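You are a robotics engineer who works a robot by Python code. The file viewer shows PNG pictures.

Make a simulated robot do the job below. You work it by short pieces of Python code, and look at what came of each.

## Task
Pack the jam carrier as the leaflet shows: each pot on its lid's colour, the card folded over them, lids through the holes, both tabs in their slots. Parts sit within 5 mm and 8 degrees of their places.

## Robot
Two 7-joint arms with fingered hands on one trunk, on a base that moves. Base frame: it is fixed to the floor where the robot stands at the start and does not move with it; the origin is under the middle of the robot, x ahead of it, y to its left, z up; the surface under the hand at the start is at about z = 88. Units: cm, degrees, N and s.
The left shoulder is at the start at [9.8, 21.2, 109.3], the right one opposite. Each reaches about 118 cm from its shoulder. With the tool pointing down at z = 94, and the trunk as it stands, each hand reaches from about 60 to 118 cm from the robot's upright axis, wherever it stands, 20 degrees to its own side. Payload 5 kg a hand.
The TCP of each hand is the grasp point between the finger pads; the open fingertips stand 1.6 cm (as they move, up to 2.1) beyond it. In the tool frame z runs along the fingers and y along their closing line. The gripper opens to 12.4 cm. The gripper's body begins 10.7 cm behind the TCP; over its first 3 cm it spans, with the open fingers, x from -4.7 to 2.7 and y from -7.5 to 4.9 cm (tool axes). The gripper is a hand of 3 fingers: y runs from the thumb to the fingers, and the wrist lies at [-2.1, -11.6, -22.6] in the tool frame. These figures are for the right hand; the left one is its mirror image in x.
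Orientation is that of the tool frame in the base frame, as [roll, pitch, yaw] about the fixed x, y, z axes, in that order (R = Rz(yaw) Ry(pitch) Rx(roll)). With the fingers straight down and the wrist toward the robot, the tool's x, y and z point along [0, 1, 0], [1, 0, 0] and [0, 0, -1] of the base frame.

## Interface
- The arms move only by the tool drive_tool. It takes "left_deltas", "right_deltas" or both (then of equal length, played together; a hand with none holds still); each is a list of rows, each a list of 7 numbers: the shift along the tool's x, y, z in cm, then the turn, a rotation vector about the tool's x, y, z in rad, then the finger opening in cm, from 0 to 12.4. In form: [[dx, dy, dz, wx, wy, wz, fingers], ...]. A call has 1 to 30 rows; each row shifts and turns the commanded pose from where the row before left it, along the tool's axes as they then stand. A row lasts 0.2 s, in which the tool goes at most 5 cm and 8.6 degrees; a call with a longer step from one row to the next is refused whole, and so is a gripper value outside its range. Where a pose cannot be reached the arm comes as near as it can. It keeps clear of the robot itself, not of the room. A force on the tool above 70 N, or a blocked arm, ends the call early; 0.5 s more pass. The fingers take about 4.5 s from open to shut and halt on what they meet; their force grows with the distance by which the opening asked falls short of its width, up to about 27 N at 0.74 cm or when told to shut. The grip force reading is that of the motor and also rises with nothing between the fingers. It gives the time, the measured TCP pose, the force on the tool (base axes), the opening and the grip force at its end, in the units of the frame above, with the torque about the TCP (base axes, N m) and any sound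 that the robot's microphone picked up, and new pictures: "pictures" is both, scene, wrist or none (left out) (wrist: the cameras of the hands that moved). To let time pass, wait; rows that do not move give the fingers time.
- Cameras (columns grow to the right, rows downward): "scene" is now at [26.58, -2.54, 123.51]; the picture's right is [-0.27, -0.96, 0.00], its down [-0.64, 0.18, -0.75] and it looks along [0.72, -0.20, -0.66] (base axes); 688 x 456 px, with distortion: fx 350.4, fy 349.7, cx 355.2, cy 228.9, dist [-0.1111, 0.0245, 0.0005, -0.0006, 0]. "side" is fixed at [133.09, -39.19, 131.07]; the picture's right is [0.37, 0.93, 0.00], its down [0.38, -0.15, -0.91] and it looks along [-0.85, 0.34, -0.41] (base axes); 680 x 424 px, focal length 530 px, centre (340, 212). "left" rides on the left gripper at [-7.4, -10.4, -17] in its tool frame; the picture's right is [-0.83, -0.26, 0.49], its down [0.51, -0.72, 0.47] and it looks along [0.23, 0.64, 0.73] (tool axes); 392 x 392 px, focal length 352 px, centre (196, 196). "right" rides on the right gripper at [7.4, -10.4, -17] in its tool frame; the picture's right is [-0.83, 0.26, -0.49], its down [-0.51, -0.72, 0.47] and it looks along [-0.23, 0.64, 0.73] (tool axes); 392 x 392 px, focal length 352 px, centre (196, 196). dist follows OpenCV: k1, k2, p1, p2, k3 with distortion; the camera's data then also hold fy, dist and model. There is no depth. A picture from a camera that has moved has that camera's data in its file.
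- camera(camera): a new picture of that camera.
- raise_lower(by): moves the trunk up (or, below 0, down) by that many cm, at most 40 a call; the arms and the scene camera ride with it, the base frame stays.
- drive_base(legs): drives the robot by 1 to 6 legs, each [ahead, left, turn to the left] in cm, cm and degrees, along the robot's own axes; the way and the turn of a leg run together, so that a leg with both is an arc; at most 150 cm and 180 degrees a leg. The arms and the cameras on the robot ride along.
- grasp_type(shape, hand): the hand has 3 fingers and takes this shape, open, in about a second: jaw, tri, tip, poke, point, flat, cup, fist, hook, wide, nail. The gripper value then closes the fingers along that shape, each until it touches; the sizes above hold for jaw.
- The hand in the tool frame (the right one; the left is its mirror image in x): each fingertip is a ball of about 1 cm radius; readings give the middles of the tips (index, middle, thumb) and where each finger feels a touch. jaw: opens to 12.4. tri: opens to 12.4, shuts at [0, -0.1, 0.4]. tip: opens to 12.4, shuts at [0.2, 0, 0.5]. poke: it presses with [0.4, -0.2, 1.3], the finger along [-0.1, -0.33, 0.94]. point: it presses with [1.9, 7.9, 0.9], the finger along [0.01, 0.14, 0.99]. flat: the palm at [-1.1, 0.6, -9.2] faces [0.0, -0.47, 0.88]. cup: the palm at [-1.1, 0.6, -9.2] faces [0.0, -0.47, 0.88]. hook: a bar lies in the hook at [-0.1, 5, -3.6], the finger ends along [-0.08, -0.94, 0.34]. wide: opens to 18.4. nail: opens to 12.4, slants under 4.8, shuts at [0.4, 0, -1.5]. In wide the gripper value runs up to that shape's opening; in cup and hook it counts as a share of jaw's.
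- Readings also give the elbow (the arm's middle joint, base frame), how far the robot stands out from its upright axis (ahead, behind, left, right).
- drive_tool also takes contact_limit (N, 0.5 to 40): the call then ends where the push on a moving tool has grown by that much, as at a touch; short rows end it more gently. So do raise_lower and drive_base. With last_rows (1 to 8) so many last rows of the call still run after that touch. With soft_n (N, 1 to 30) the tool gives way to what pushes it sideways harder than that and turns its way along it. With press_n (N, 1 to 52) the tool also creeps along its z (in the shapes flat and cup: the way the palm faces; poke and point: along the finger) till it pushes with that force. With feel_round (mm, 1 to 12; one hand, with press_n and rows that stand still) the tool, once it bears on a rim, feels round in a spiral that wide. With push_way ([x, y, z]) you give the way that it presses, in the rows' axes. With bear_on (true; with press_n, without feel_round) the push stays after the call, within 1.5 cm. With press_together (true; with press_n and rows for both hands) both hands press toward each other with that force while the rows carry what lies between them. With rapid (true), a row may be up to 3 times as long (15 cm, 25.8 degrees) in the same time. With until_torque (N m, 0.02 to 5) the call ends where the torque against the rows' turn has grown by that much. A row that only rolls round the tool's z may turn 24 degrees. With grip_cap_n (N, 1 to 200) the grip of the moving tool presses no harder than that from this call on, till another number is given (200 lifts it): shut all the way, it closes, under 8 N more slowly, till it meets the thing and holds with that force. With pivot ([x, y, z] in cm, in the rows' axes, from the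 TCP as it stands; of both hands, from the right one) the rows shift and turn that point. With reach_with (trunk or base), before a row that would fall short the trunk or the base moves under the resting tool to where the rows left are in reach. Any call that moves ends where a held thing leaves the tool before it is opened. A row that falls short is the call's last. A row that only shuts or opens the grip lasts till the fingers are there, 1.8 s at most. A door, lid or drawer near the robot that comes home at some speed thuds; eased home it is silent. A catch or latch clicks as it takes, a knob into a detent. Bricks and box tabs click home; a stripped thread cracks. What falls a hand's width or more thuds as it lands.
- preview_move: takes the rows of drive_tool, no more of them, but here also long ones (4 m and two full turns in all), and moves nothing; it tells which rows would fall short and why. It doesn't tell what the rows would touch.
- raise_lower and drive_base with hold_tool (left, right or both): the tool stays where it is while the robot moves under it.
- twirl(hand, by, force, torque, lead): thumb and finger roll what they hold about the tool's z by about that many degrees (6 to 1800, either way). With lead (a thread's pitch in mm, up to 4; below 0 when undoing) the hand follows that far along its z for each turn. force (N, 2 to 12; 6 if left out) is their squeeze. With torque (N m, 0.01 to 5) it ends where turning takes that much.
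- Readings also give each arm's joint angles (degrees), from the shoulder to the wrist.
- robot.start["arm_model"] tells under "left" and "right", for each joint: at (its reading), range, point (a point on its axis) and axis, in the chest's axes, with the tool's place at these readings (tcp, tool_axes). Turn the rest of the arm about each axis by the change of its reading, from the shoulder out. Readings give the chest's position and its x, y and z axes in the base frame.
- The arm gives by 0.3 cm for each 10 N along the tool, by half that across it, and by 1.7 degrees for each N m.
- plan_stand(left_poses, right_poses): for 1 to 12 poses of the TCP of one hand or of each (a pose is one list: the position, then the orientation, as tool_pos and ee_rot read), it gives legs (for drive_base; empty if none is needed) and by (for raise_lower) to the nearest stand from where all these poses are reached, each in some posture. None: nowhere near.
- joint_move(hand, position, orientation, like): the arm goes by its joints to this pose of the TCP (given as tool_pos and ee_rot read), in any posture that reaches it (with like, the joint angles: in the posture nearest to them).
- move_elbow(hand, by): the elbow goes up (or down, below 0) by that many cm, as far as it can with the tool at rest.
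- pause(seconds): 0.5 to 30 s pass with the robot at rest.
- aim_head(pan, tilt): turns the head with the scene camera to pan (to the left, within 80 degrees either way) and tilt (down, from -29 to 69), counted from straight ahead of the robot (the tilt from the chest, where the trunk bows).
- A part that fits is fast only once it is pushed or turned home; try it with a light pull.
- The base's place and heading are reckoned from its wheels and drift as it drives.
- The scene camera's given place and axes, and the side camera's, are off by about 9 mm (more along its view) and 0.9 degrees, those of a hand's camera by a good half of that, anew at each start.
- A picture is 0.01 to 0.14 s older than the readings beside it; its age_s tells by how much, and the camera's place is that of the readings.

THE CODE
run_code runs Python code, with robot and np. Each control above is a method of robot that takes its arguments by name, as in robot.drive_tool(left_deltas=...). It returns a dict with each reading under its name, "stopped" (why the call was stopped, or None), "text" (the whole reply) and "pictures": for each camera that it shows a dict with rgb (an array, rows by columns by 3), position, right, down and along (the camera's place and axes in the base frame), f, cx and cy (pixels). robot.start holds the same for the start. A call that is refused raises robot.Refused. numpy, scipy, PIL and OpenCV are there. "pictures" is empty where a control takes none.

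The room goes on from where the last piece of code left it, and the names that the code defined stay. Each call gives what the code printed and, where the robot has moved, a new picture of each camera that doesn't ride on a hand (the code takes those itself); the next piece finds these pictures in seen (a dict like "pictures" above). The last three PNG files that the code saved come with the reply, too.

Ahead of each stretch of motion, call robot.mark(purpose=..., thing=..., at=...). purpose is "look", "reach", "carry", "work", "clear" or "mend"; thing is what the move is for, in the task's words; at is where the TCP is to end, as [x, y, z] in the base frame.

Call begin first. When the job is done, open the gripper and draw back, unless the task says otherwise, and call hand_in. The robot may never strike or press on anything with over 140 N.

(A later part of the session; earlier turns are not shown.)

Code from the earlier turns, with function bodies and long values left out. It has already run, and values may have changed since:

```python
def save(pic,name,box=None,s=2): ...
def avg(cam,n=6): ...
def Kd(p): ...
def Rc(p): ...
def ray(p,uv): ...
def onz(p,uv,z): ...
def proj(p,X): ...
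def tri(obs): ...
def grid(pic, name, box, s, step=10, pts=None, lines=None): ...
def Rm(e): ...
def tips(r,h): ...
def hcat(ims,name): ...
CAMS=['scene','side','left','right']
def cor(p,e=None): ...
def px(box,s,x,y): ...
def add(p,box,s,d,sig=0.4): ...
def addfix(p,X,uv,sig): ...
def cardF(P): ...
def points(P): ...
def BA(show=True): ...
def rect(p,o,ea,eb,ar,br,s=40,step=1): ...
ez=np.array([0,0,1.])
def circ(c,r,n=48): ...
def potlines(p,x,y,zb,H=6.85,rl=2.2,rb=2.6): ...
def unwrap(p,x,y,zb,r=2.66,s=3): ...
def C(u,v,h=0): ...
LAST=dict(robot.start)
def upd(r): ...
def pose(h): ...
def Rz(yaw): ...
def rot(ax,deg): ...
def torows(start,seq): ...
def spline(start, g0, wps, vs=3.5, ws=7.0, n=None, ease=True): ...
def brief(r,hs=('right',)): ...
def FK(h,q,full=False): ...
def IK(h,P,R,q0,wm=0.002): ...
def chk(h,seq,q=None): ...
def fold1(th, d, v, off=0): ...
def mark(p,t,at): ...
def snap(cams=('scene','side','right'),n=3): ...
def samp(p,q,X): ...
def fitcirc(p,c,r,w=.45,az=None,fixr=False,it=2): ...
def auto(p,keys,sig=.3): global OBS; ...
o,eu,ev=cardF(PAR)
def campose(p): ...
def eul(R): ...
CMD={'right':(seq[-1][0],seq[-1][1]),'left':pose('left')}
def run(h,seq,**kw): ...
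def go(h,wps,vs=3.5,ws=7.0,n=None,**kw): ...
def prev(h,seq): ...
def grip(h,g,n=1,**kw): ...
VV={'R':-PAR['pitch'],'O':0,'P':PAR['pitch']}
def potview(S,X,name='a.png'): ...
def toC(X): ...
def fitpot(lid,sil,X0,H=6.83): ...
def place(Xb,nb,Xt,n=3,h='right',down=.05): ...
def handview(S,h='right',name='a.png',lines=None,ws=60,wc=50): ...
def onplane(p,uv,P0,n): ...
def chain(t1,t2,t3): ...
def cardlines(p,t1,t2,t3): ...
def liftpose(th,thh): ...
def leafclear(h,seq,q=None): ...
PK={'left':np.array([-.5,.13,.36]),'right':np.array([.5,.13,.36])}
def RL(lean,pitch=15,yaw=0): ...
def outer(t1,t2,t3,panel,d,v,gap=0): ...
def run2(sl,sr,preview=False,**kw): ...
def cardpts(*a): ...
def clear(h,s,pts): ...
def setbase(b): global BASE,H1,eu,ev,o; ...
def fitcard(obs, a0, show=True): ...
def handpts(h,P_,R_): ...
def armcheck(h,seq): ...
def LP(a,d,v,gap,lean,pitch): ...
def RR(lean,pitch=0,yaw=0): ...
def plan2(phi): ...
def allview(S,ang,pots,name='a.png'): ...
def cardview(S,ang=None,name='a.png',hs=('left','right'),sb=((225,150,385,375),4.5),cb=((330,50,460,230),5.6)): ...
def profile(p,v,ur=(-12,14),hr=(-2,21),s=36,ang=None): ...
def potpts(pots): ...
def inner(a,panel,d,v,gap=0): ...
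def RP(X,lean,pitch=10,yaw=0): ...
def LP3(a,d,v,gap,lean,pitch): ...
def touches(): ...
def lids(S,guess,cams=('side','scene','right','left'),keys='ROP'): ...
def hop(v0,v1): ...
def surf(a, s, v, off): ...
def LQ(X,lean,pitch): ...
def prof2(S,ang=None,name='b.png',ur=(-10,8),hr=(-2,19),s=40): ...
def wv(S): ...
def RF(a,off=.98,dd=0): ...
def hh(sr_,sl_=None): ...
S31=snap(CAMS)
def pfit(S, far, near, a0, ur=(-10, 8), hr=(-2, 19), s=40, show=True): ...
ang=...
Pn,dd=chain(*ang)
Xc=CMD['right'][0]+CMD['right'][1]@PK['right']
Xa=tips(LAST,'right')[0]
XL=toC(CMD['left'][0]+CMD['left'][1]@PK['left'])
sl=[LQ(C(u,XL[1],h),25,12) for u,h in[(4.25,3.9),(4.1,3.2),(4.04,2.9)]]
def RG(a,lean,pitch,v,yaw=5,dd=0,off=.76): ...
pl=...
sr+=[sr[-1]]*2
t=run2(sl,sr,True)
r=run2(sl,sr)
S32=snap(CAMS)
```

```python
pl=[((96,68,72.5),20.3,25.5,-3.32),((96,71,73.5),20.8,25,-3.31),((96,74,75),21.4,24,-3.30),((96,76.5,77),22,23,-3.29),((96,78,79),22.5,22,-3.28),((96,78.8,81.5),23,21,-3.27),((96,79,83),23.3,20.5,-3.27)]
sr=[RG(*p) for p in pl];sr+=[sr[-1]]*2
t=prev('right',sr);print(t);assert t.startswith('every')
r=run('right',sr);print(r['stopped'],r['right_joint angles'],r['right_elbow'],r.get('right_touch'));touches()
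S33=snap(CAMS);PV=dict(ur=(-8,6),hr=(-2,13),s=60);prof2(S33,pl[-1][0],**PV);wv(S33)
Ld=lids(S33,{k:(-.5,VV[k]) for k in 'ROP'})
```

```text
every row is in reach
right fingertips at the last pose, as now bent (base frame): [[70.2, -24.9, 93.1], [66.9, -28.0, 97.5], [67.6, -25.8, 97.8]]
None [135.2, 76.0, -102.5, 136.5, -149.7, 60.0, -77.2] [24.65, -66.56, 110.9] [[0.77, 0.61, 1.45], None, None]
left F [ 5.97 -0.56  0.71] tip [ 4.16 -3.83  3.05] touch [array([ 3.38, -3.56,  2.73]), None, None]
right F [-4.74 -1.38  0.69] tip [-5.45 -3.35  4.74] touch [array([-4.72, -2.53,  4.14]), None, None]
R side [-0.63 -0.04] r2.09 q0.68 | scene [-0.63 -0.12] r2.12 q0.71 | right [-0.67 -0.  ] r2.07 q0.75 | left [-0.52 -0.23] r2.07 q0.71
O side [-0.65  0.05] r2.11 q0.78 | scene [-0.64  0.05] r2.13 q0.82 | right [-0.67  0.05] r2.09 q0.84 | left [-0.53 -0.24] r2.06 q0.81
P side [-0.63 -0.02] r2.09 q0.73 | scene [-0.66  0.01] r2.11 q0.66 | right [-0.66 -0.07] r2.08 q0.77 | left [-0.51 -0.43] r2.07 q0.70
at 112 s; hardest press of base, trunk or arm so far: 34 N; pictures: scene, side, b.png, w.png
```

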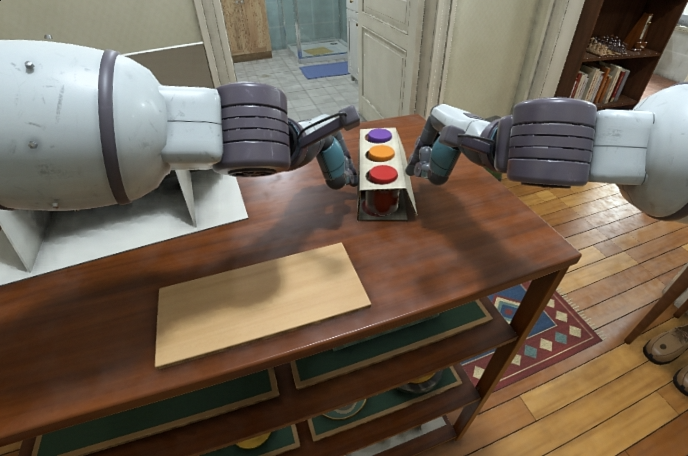

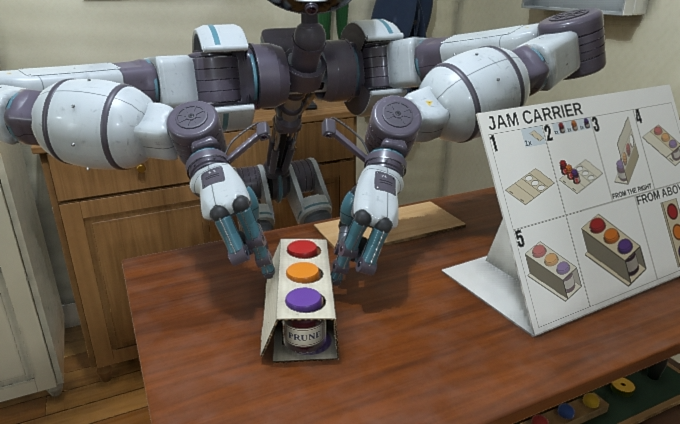

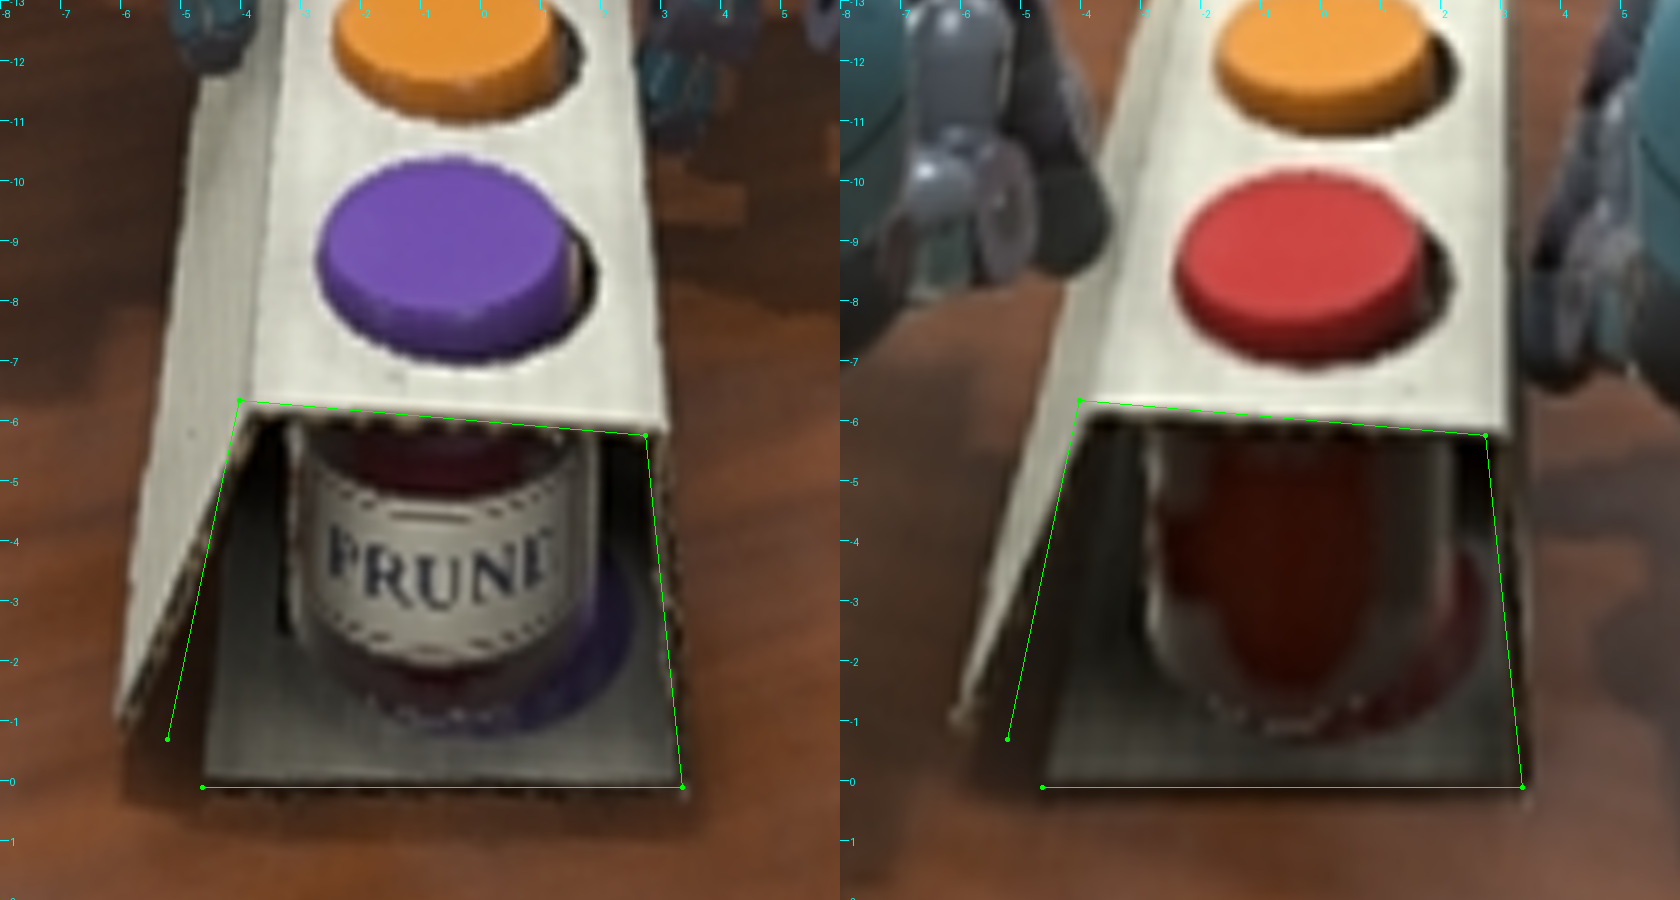

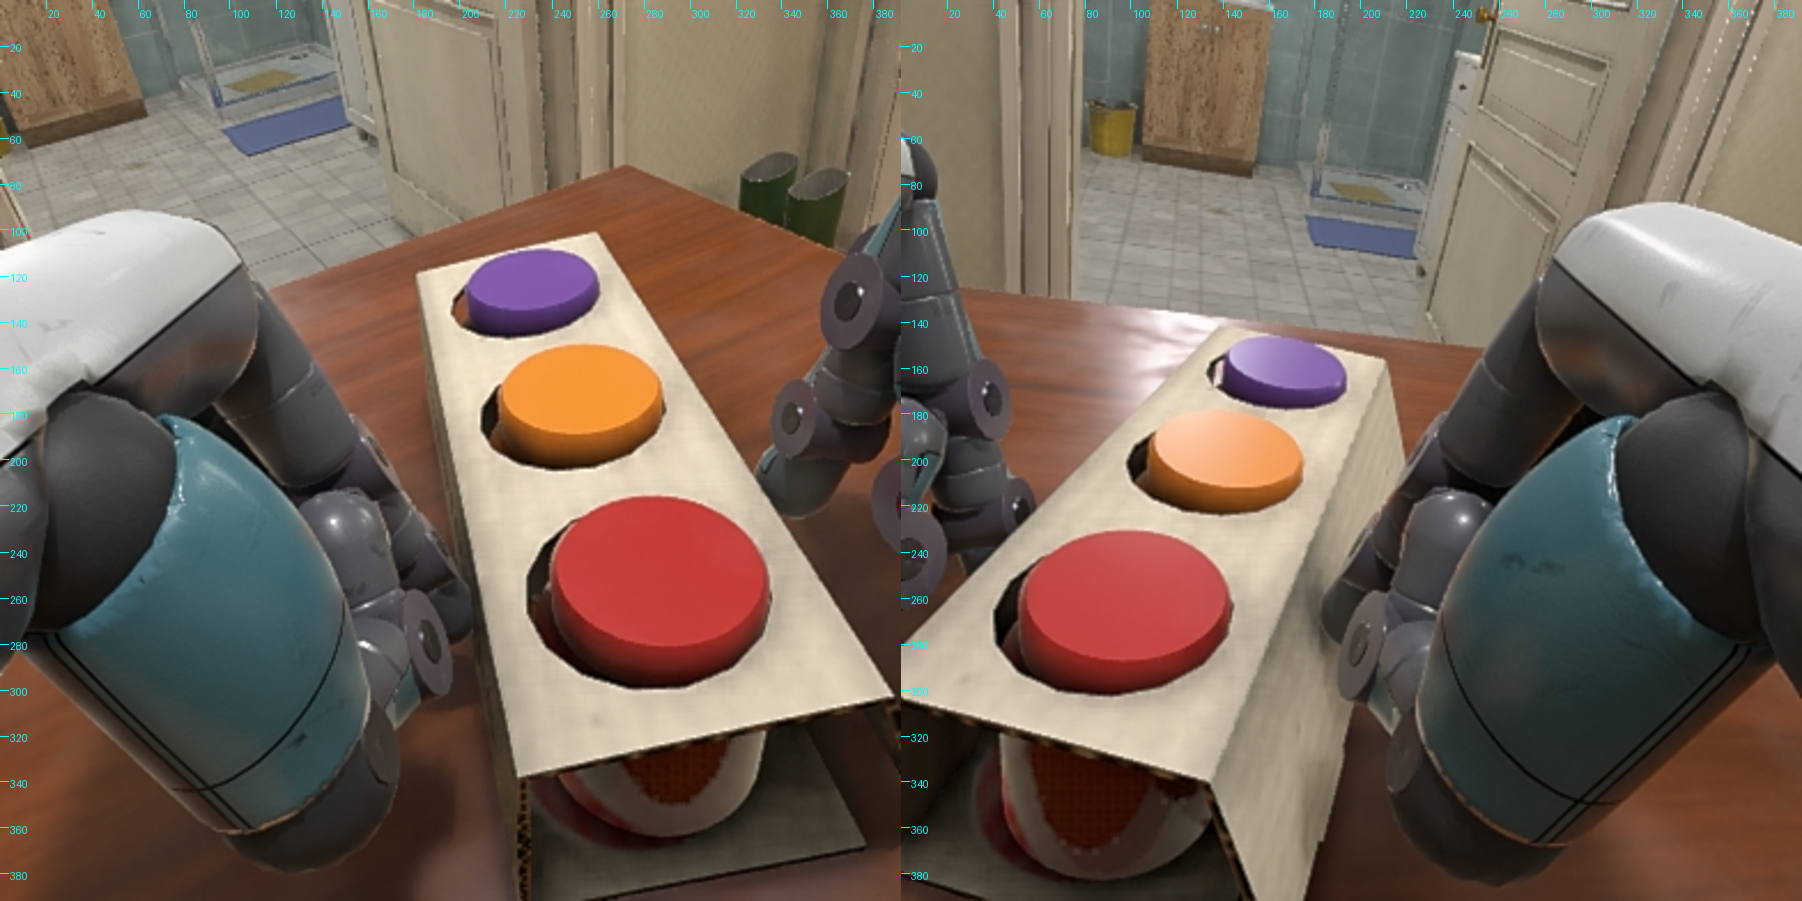

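```python
def nudge(dl,dr,n=4,still=2,**kw):
    f=lambda d:d[0]*eu+d[1]*ev+d[2]*ez
    sl=[(CMD['left'][0]+f(dl)*(i+1)/n,CMD['left'][1],0) for i in range(n)];sr=[(CMD['right'][0]+f(dr)*(i+1)/n,CMD['right'][1],0) for i in range(n)]
    return run2(sl+[sl[-1]]*still,sr,**kw)
def extra(r): print('stopped',r['stopped'],{k:v for k,v in r.items() if not k.startswith(('left','right')) and k not in('pictures','text','stopped','stands out','chest axes','head pan, tilt','chest position','robot x, y, heading','trunk travel left (down, up)')},r.get('right_touch'))
r=nudge((.18,0,0),(.6,-.04,.06));extra(r);touches()
S34=snap(CAMS);prof2(S34,None,**PV);wv(S34)
Ld=lids(S34,{k:(-.4,VV[k]) for k in 'ROP'},('side','scene'))
```

```text
stopped None {'clock': 113.7, 'hardest press of base, trunk or arm so far': '34 N', 'stops so far': 1} [[0.78, 0.6, 1.54], None, None]
left F [ 5.33 -0.63  1.19] tip [ 4.3  -3.74  3.01] touch [array([ 3.59, -3.69,  3.01]), None, None]
right F [-4.84  0.4   0.27] tip [-4.89 -3.25  4.67] touch [array([-4.16, -2.6 ,  3.99]), None, None]
R side [-0.22  0.02] r2.09 q0.63 | scene [-0.21 -0.06] r2.10 q0.75
O side [-0.28  0.03] r2.10 q0.70 | scene [-0.26 -0.01] r2.15 q0.73
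P side [-0.11 -0.01] r2.10 q0.71 | scene [-0.14  0.04] r2.10 q0.60
at 114 s; hardest press of base, trunk or arm so far: 34 N; pictures: scene, side, b.png, w.png
```

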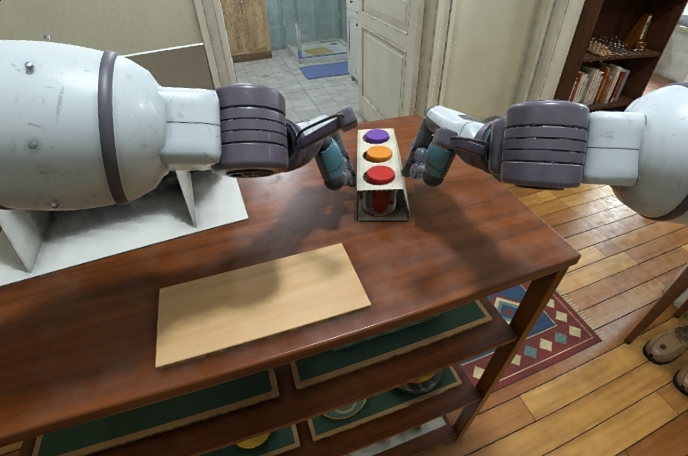

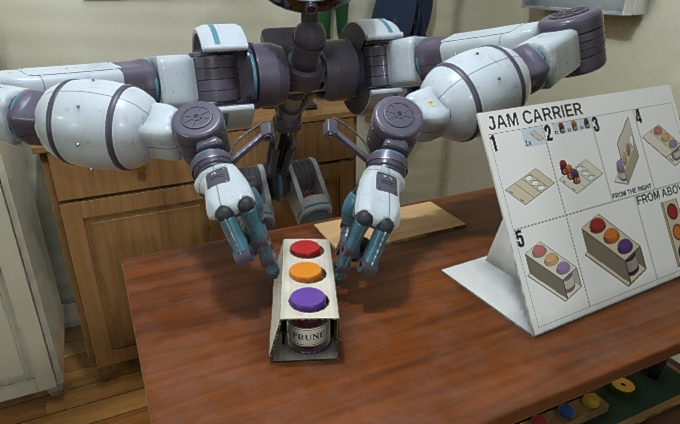

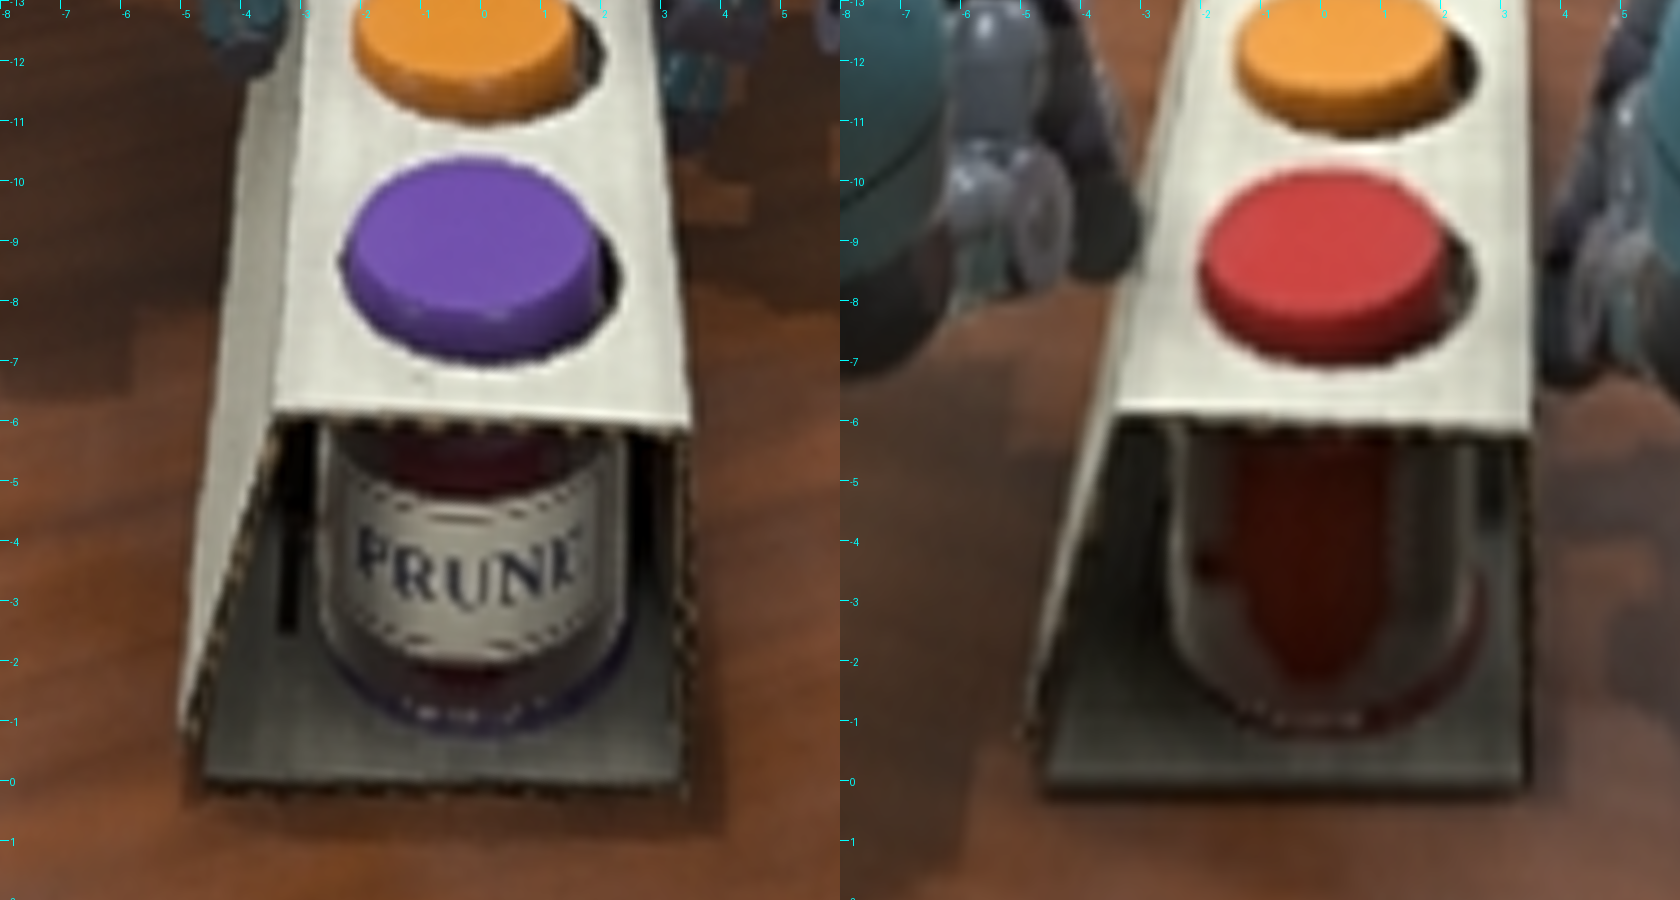

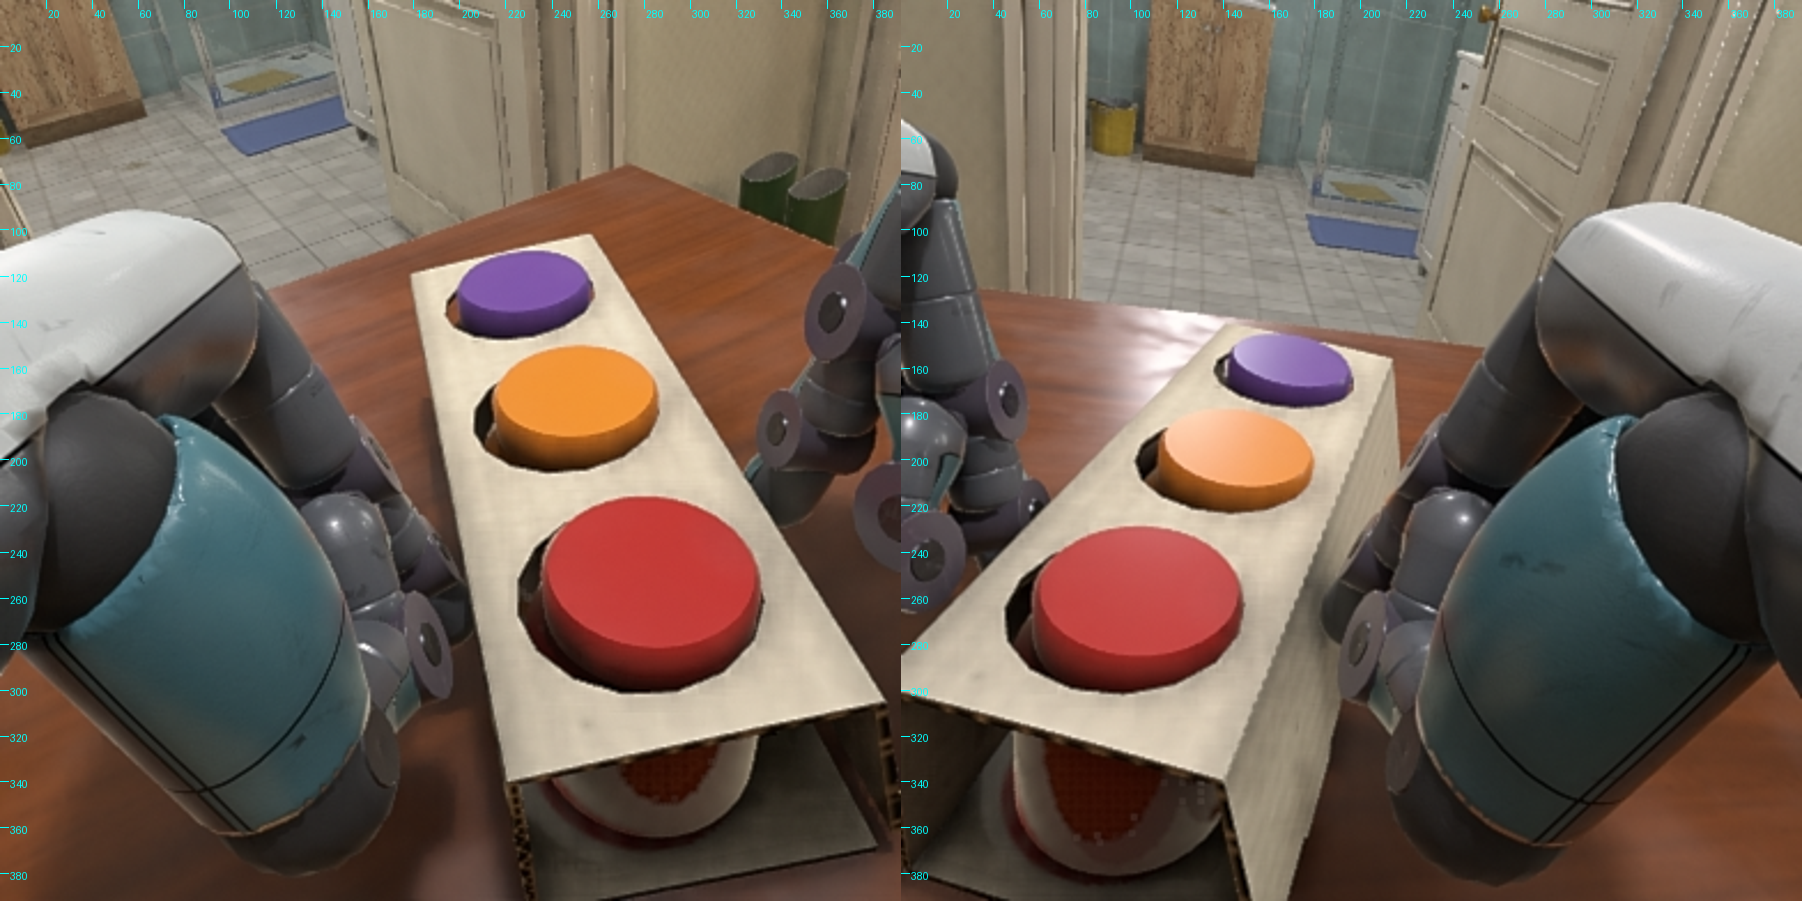

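```python
import inspect
S35=snap(CAMS)
print(S35.keys())
from PIL import Image
Image.fromarray(S35['scene']['rgb']).resize((1376,912),Image.LANCZOS).save('a.png')
prof2(S35,(90,87.5,77),**PV)
wv(S35)
```

```text
dict_keys(['scene', 'side', 'left', 'right'])
at 114 s; hardest press of base, trunk or arm so far: 34 N; pictures: a.png, b.png, w.png
```

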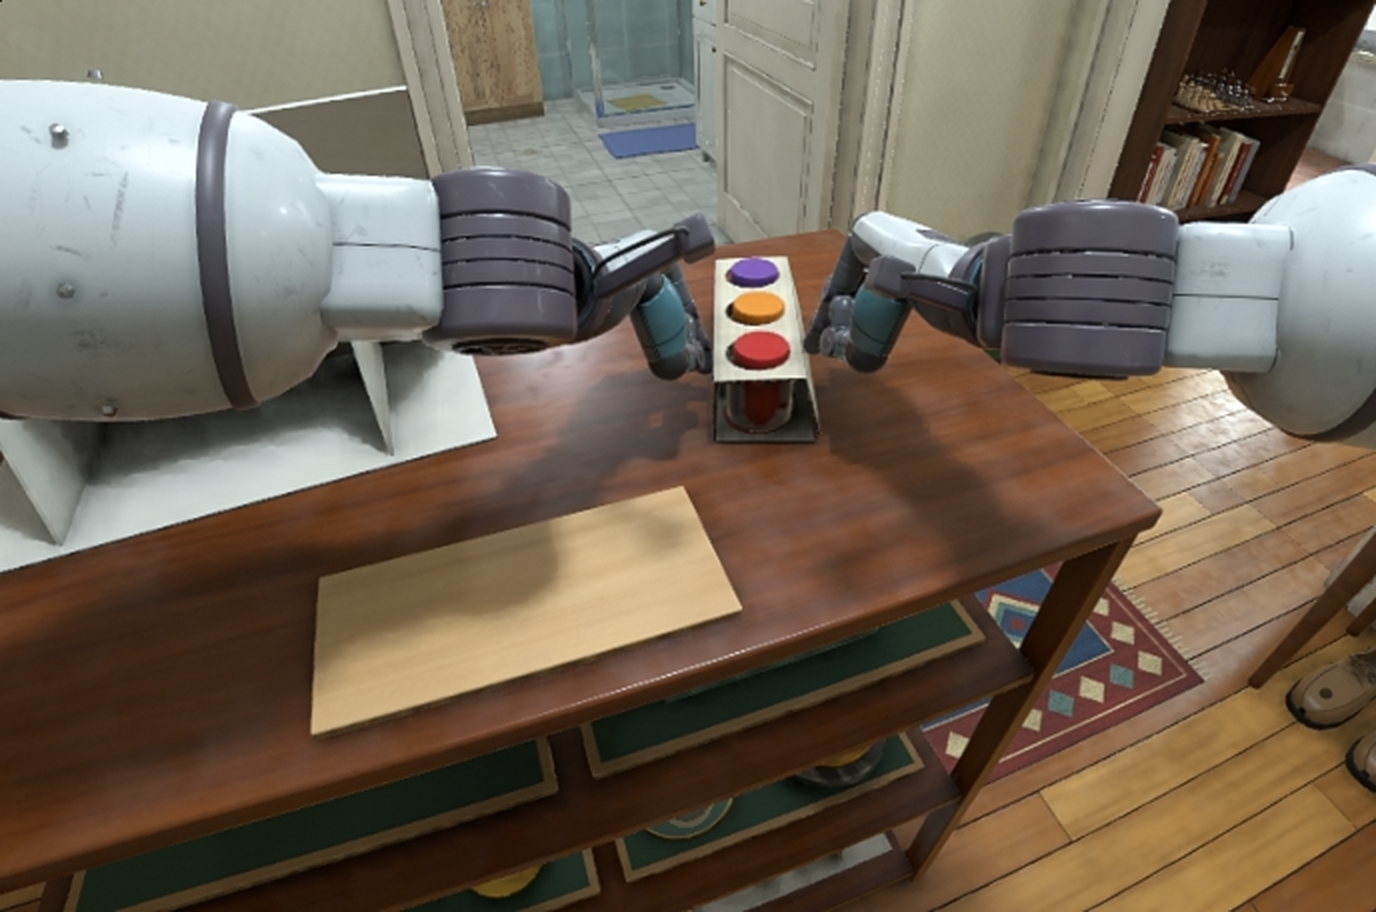

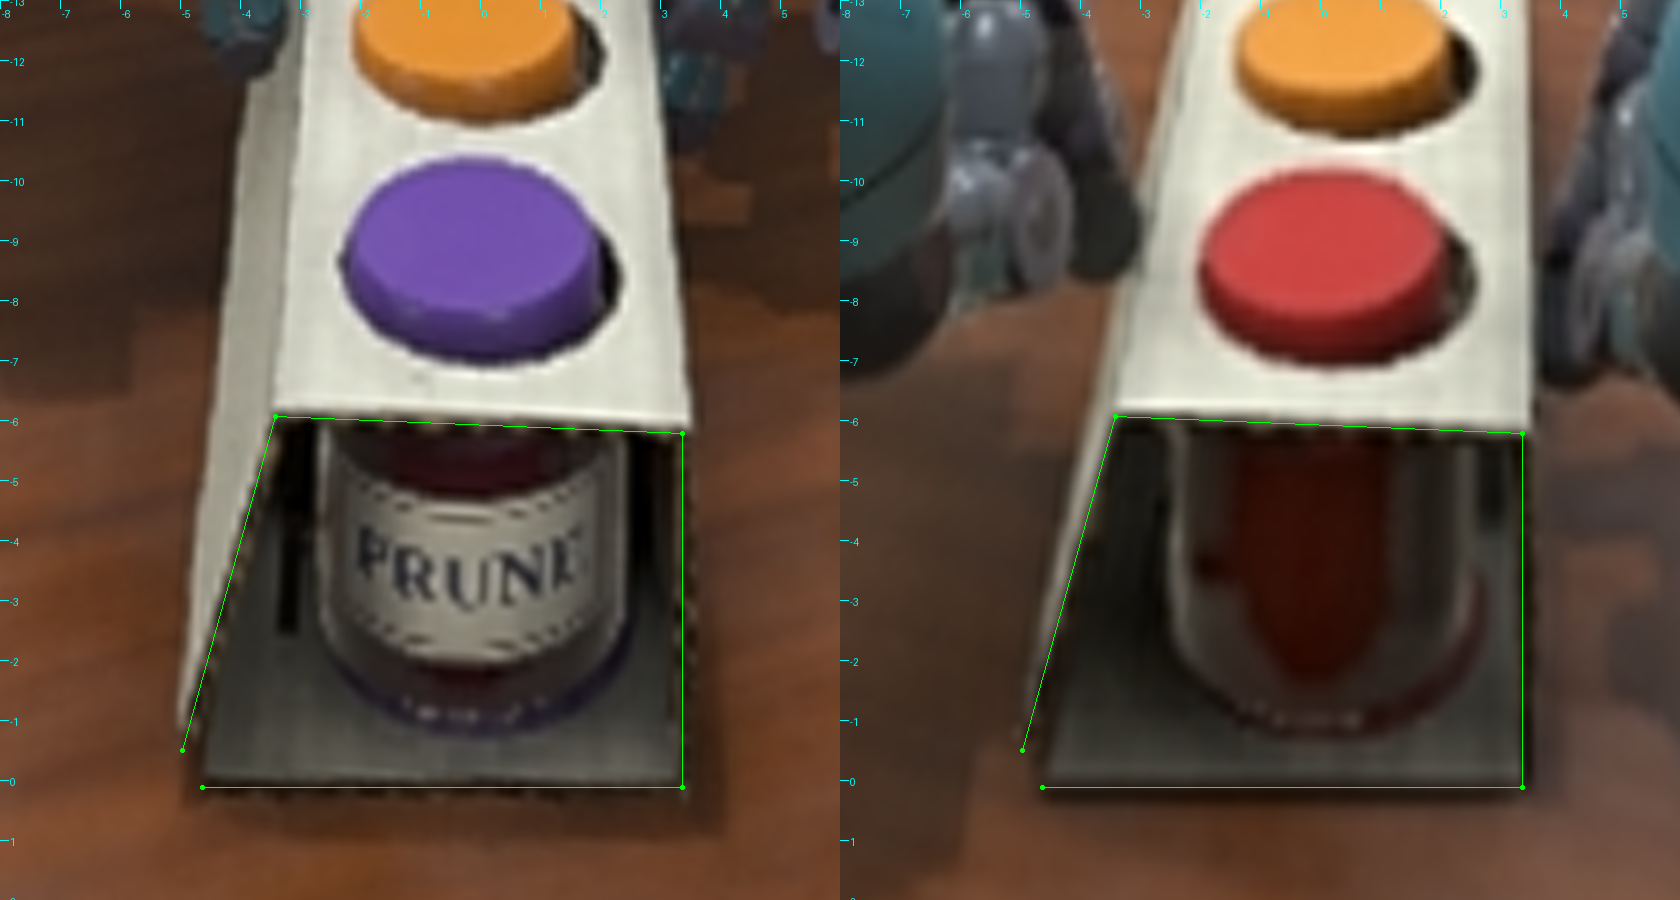

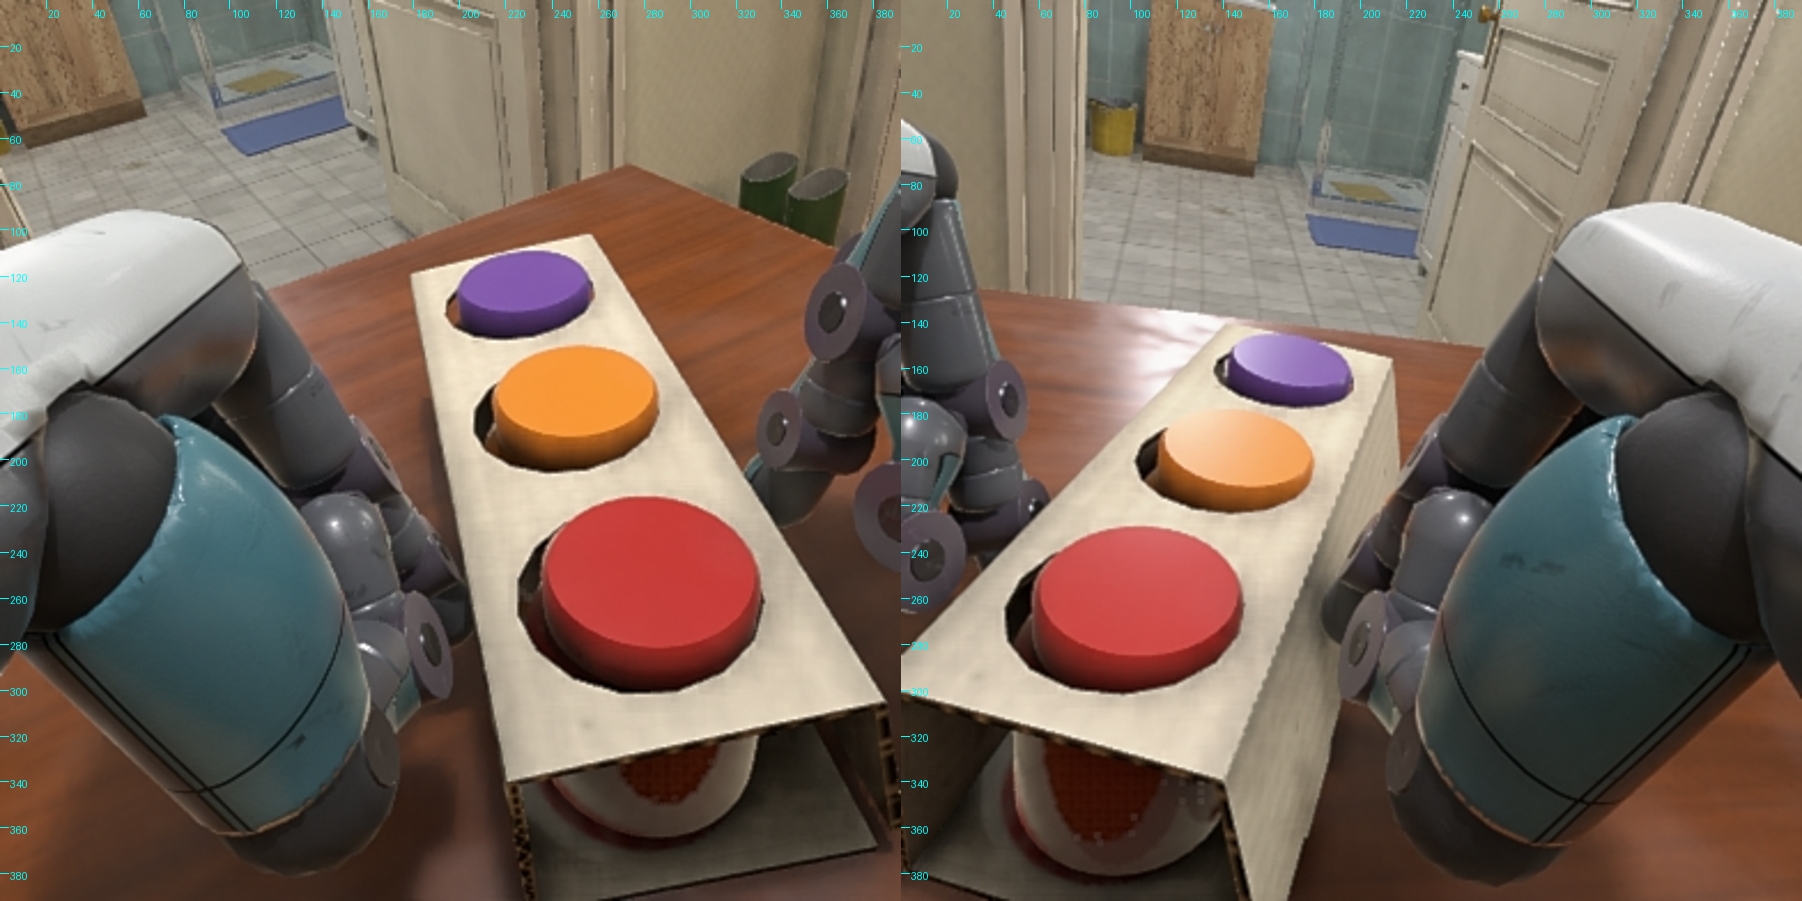

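```python
touches()
mark('work','tab flap of the card',CMD['right'][0]+.55*eu)
r=nudge((0,0,0),(.55,0,.03),n=4,still=2)
extra(r);touches()
S36=snap(CAMS)
prof2(S36,(90,87.5,90),**PV);wv(S36)
lids(S36,{k:(-.2,VV[k]) for k in 'ROP'},('side','scene'))
```

```text
left F [ 5.33 -0.63  1.19] tip [ 4.3  -3.74  3.01] touch [array([ 3.59, -3.69,  3.01]), None, None]
right F [-4.84  0.4   0.27] tip [-4.89 -3.25  4.67] touch [array([-4.16, -2.6 ,  3.99]), None, None]
stopped None {'clock': 115.5, 'hardest press of base, trunk or arm so far': '34 N', 'stops so far': 1} [[0.88, 0.56, 1.32], None, None]
left F [ 7.12 -3.19  1.13] tip [ 4.34 -3.71  2.88] touch [array([ 3.64, -3.85,  3.  ]), None, None]
right F [-7.11  1.04  0.27] tip [-4.49 -3.35  4.74] touch [array([-3.66, -2.65,  4.28]), None, None]
R side [-0.12  0.01] r2.11 q0.59 | scene [-0.1  -0.01] r2.13 q0.71
O side [-0.13 -0.05] r2.12 q0.52 | scene [-0.12  0.05] r2.16 q0.60
P side [-0.12 -0.01] r2.10 q0.68 | scene [-0.15  0.02] r2.08 q0.59
at 116 s; hardest press of base, trunk or arm so far: 34 N; pictures: scene, side, b.png, w.png
```

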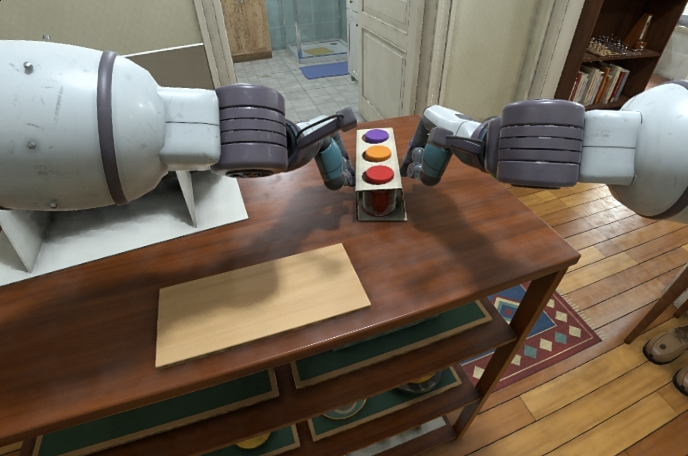

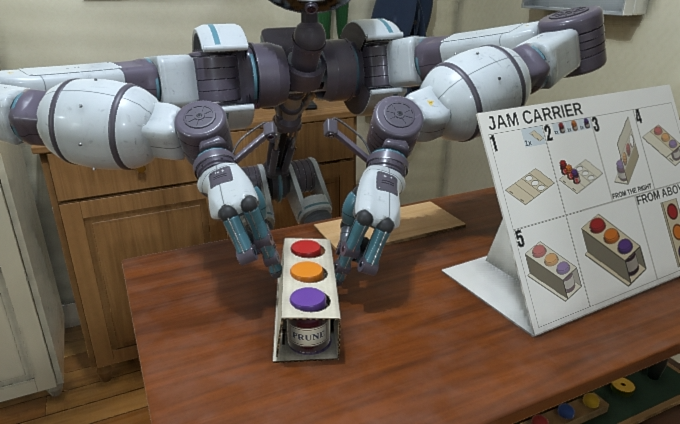

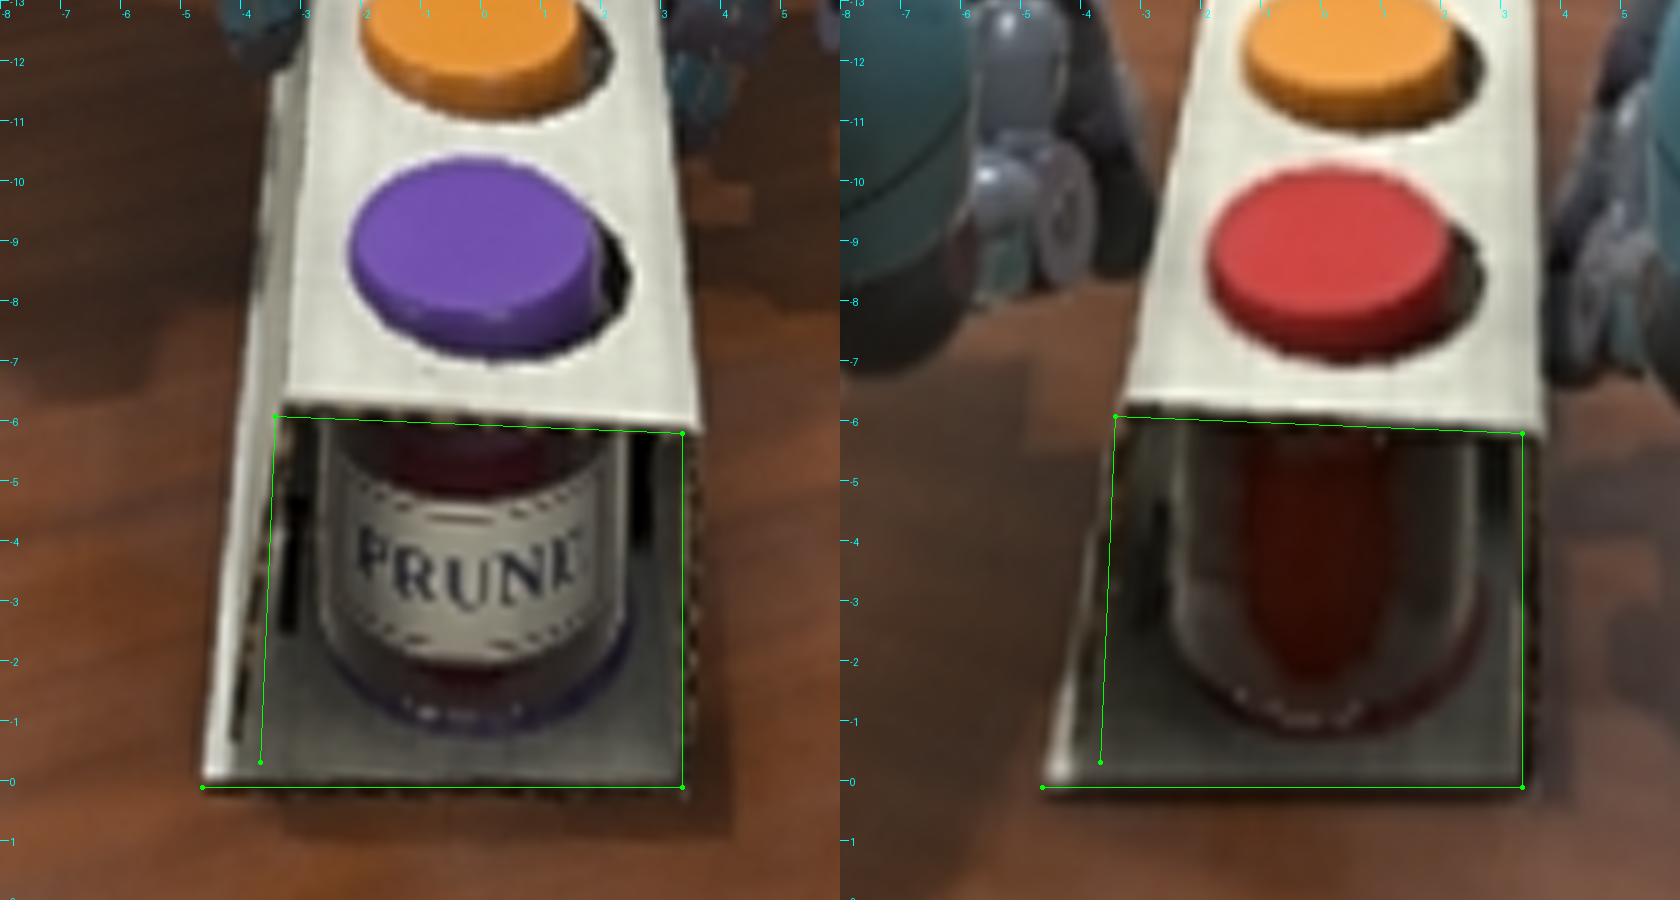

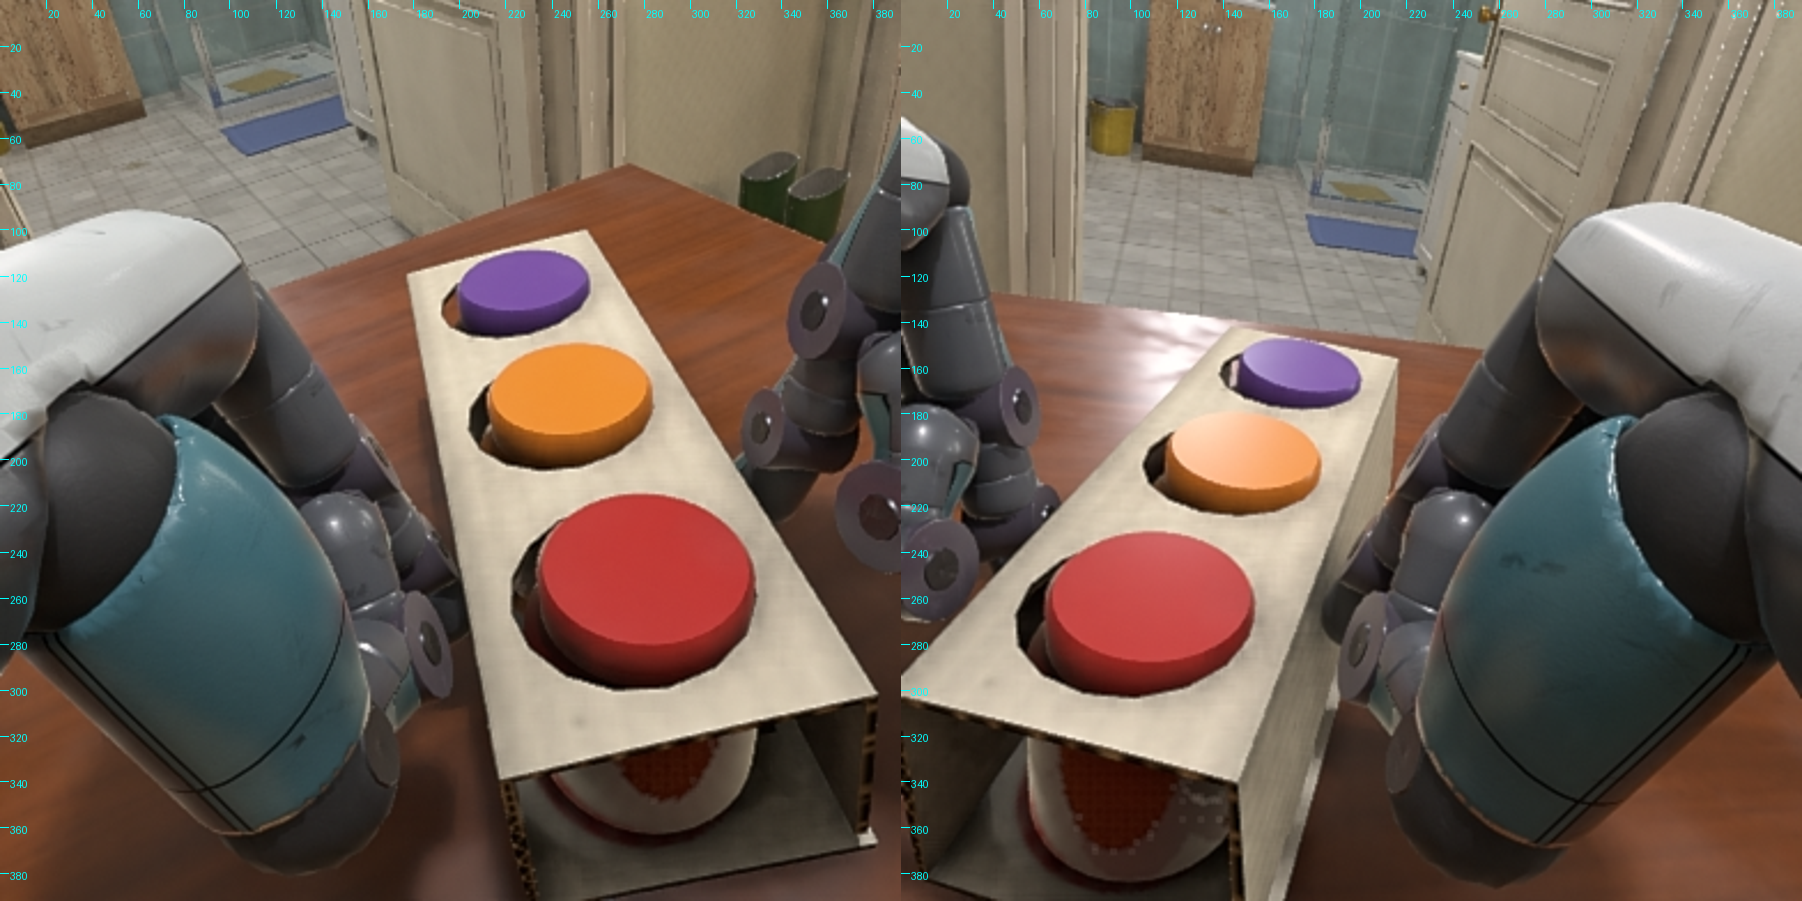

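```python
mark('work','tabs of the card',CMD['right'][0]+.35*eu-.12*ez)
r=nudge((-.1,0,0),(.35,0,-.12),n=3,still=2)
extra(r);touches()
S37=snap(CAMS)
prof2(S37,None,ur=(-6,0),hr=(-1,7),s=130);wv(S37)
lids(S37,{k:(-.2,VV[k]) for k in 'ROP'},('side','scene'))
```

```text
stopped None {'clock': 116.6, 'hardest press of base, trunk or arm so far': '34 N', 'stops so far': 1} [[0.85, 0.32, 1.31], None, None]
left F [ 6.84 -1.52 -0.31] tip [ 4.31 -3.33  2.87] touch [array([ 3.66, -3.44,  3.01]), None, None]
right F [-5.89  0.75  0.45] tip [-4.2  -3.54  4.8 ] touch [array([-3.39, -3.06,  4.26]), None, None]
R side [0.24 0.22] r2.11 q0.77 | scene [0.3  0.18] r2.11 q0.81
O side [0.04 0.3 ] r2.09 q0.67 | scene [0.03 0.24] r2.13 q0.73
P side [-0.31  0.15] r2.11 q0.70 | scene [-0.33  0.19] r2.11 q0.63
at 117 s; hardest press of base, trunk or arm so far: 34 N; pictures: scene, side, b.png, w.png
```

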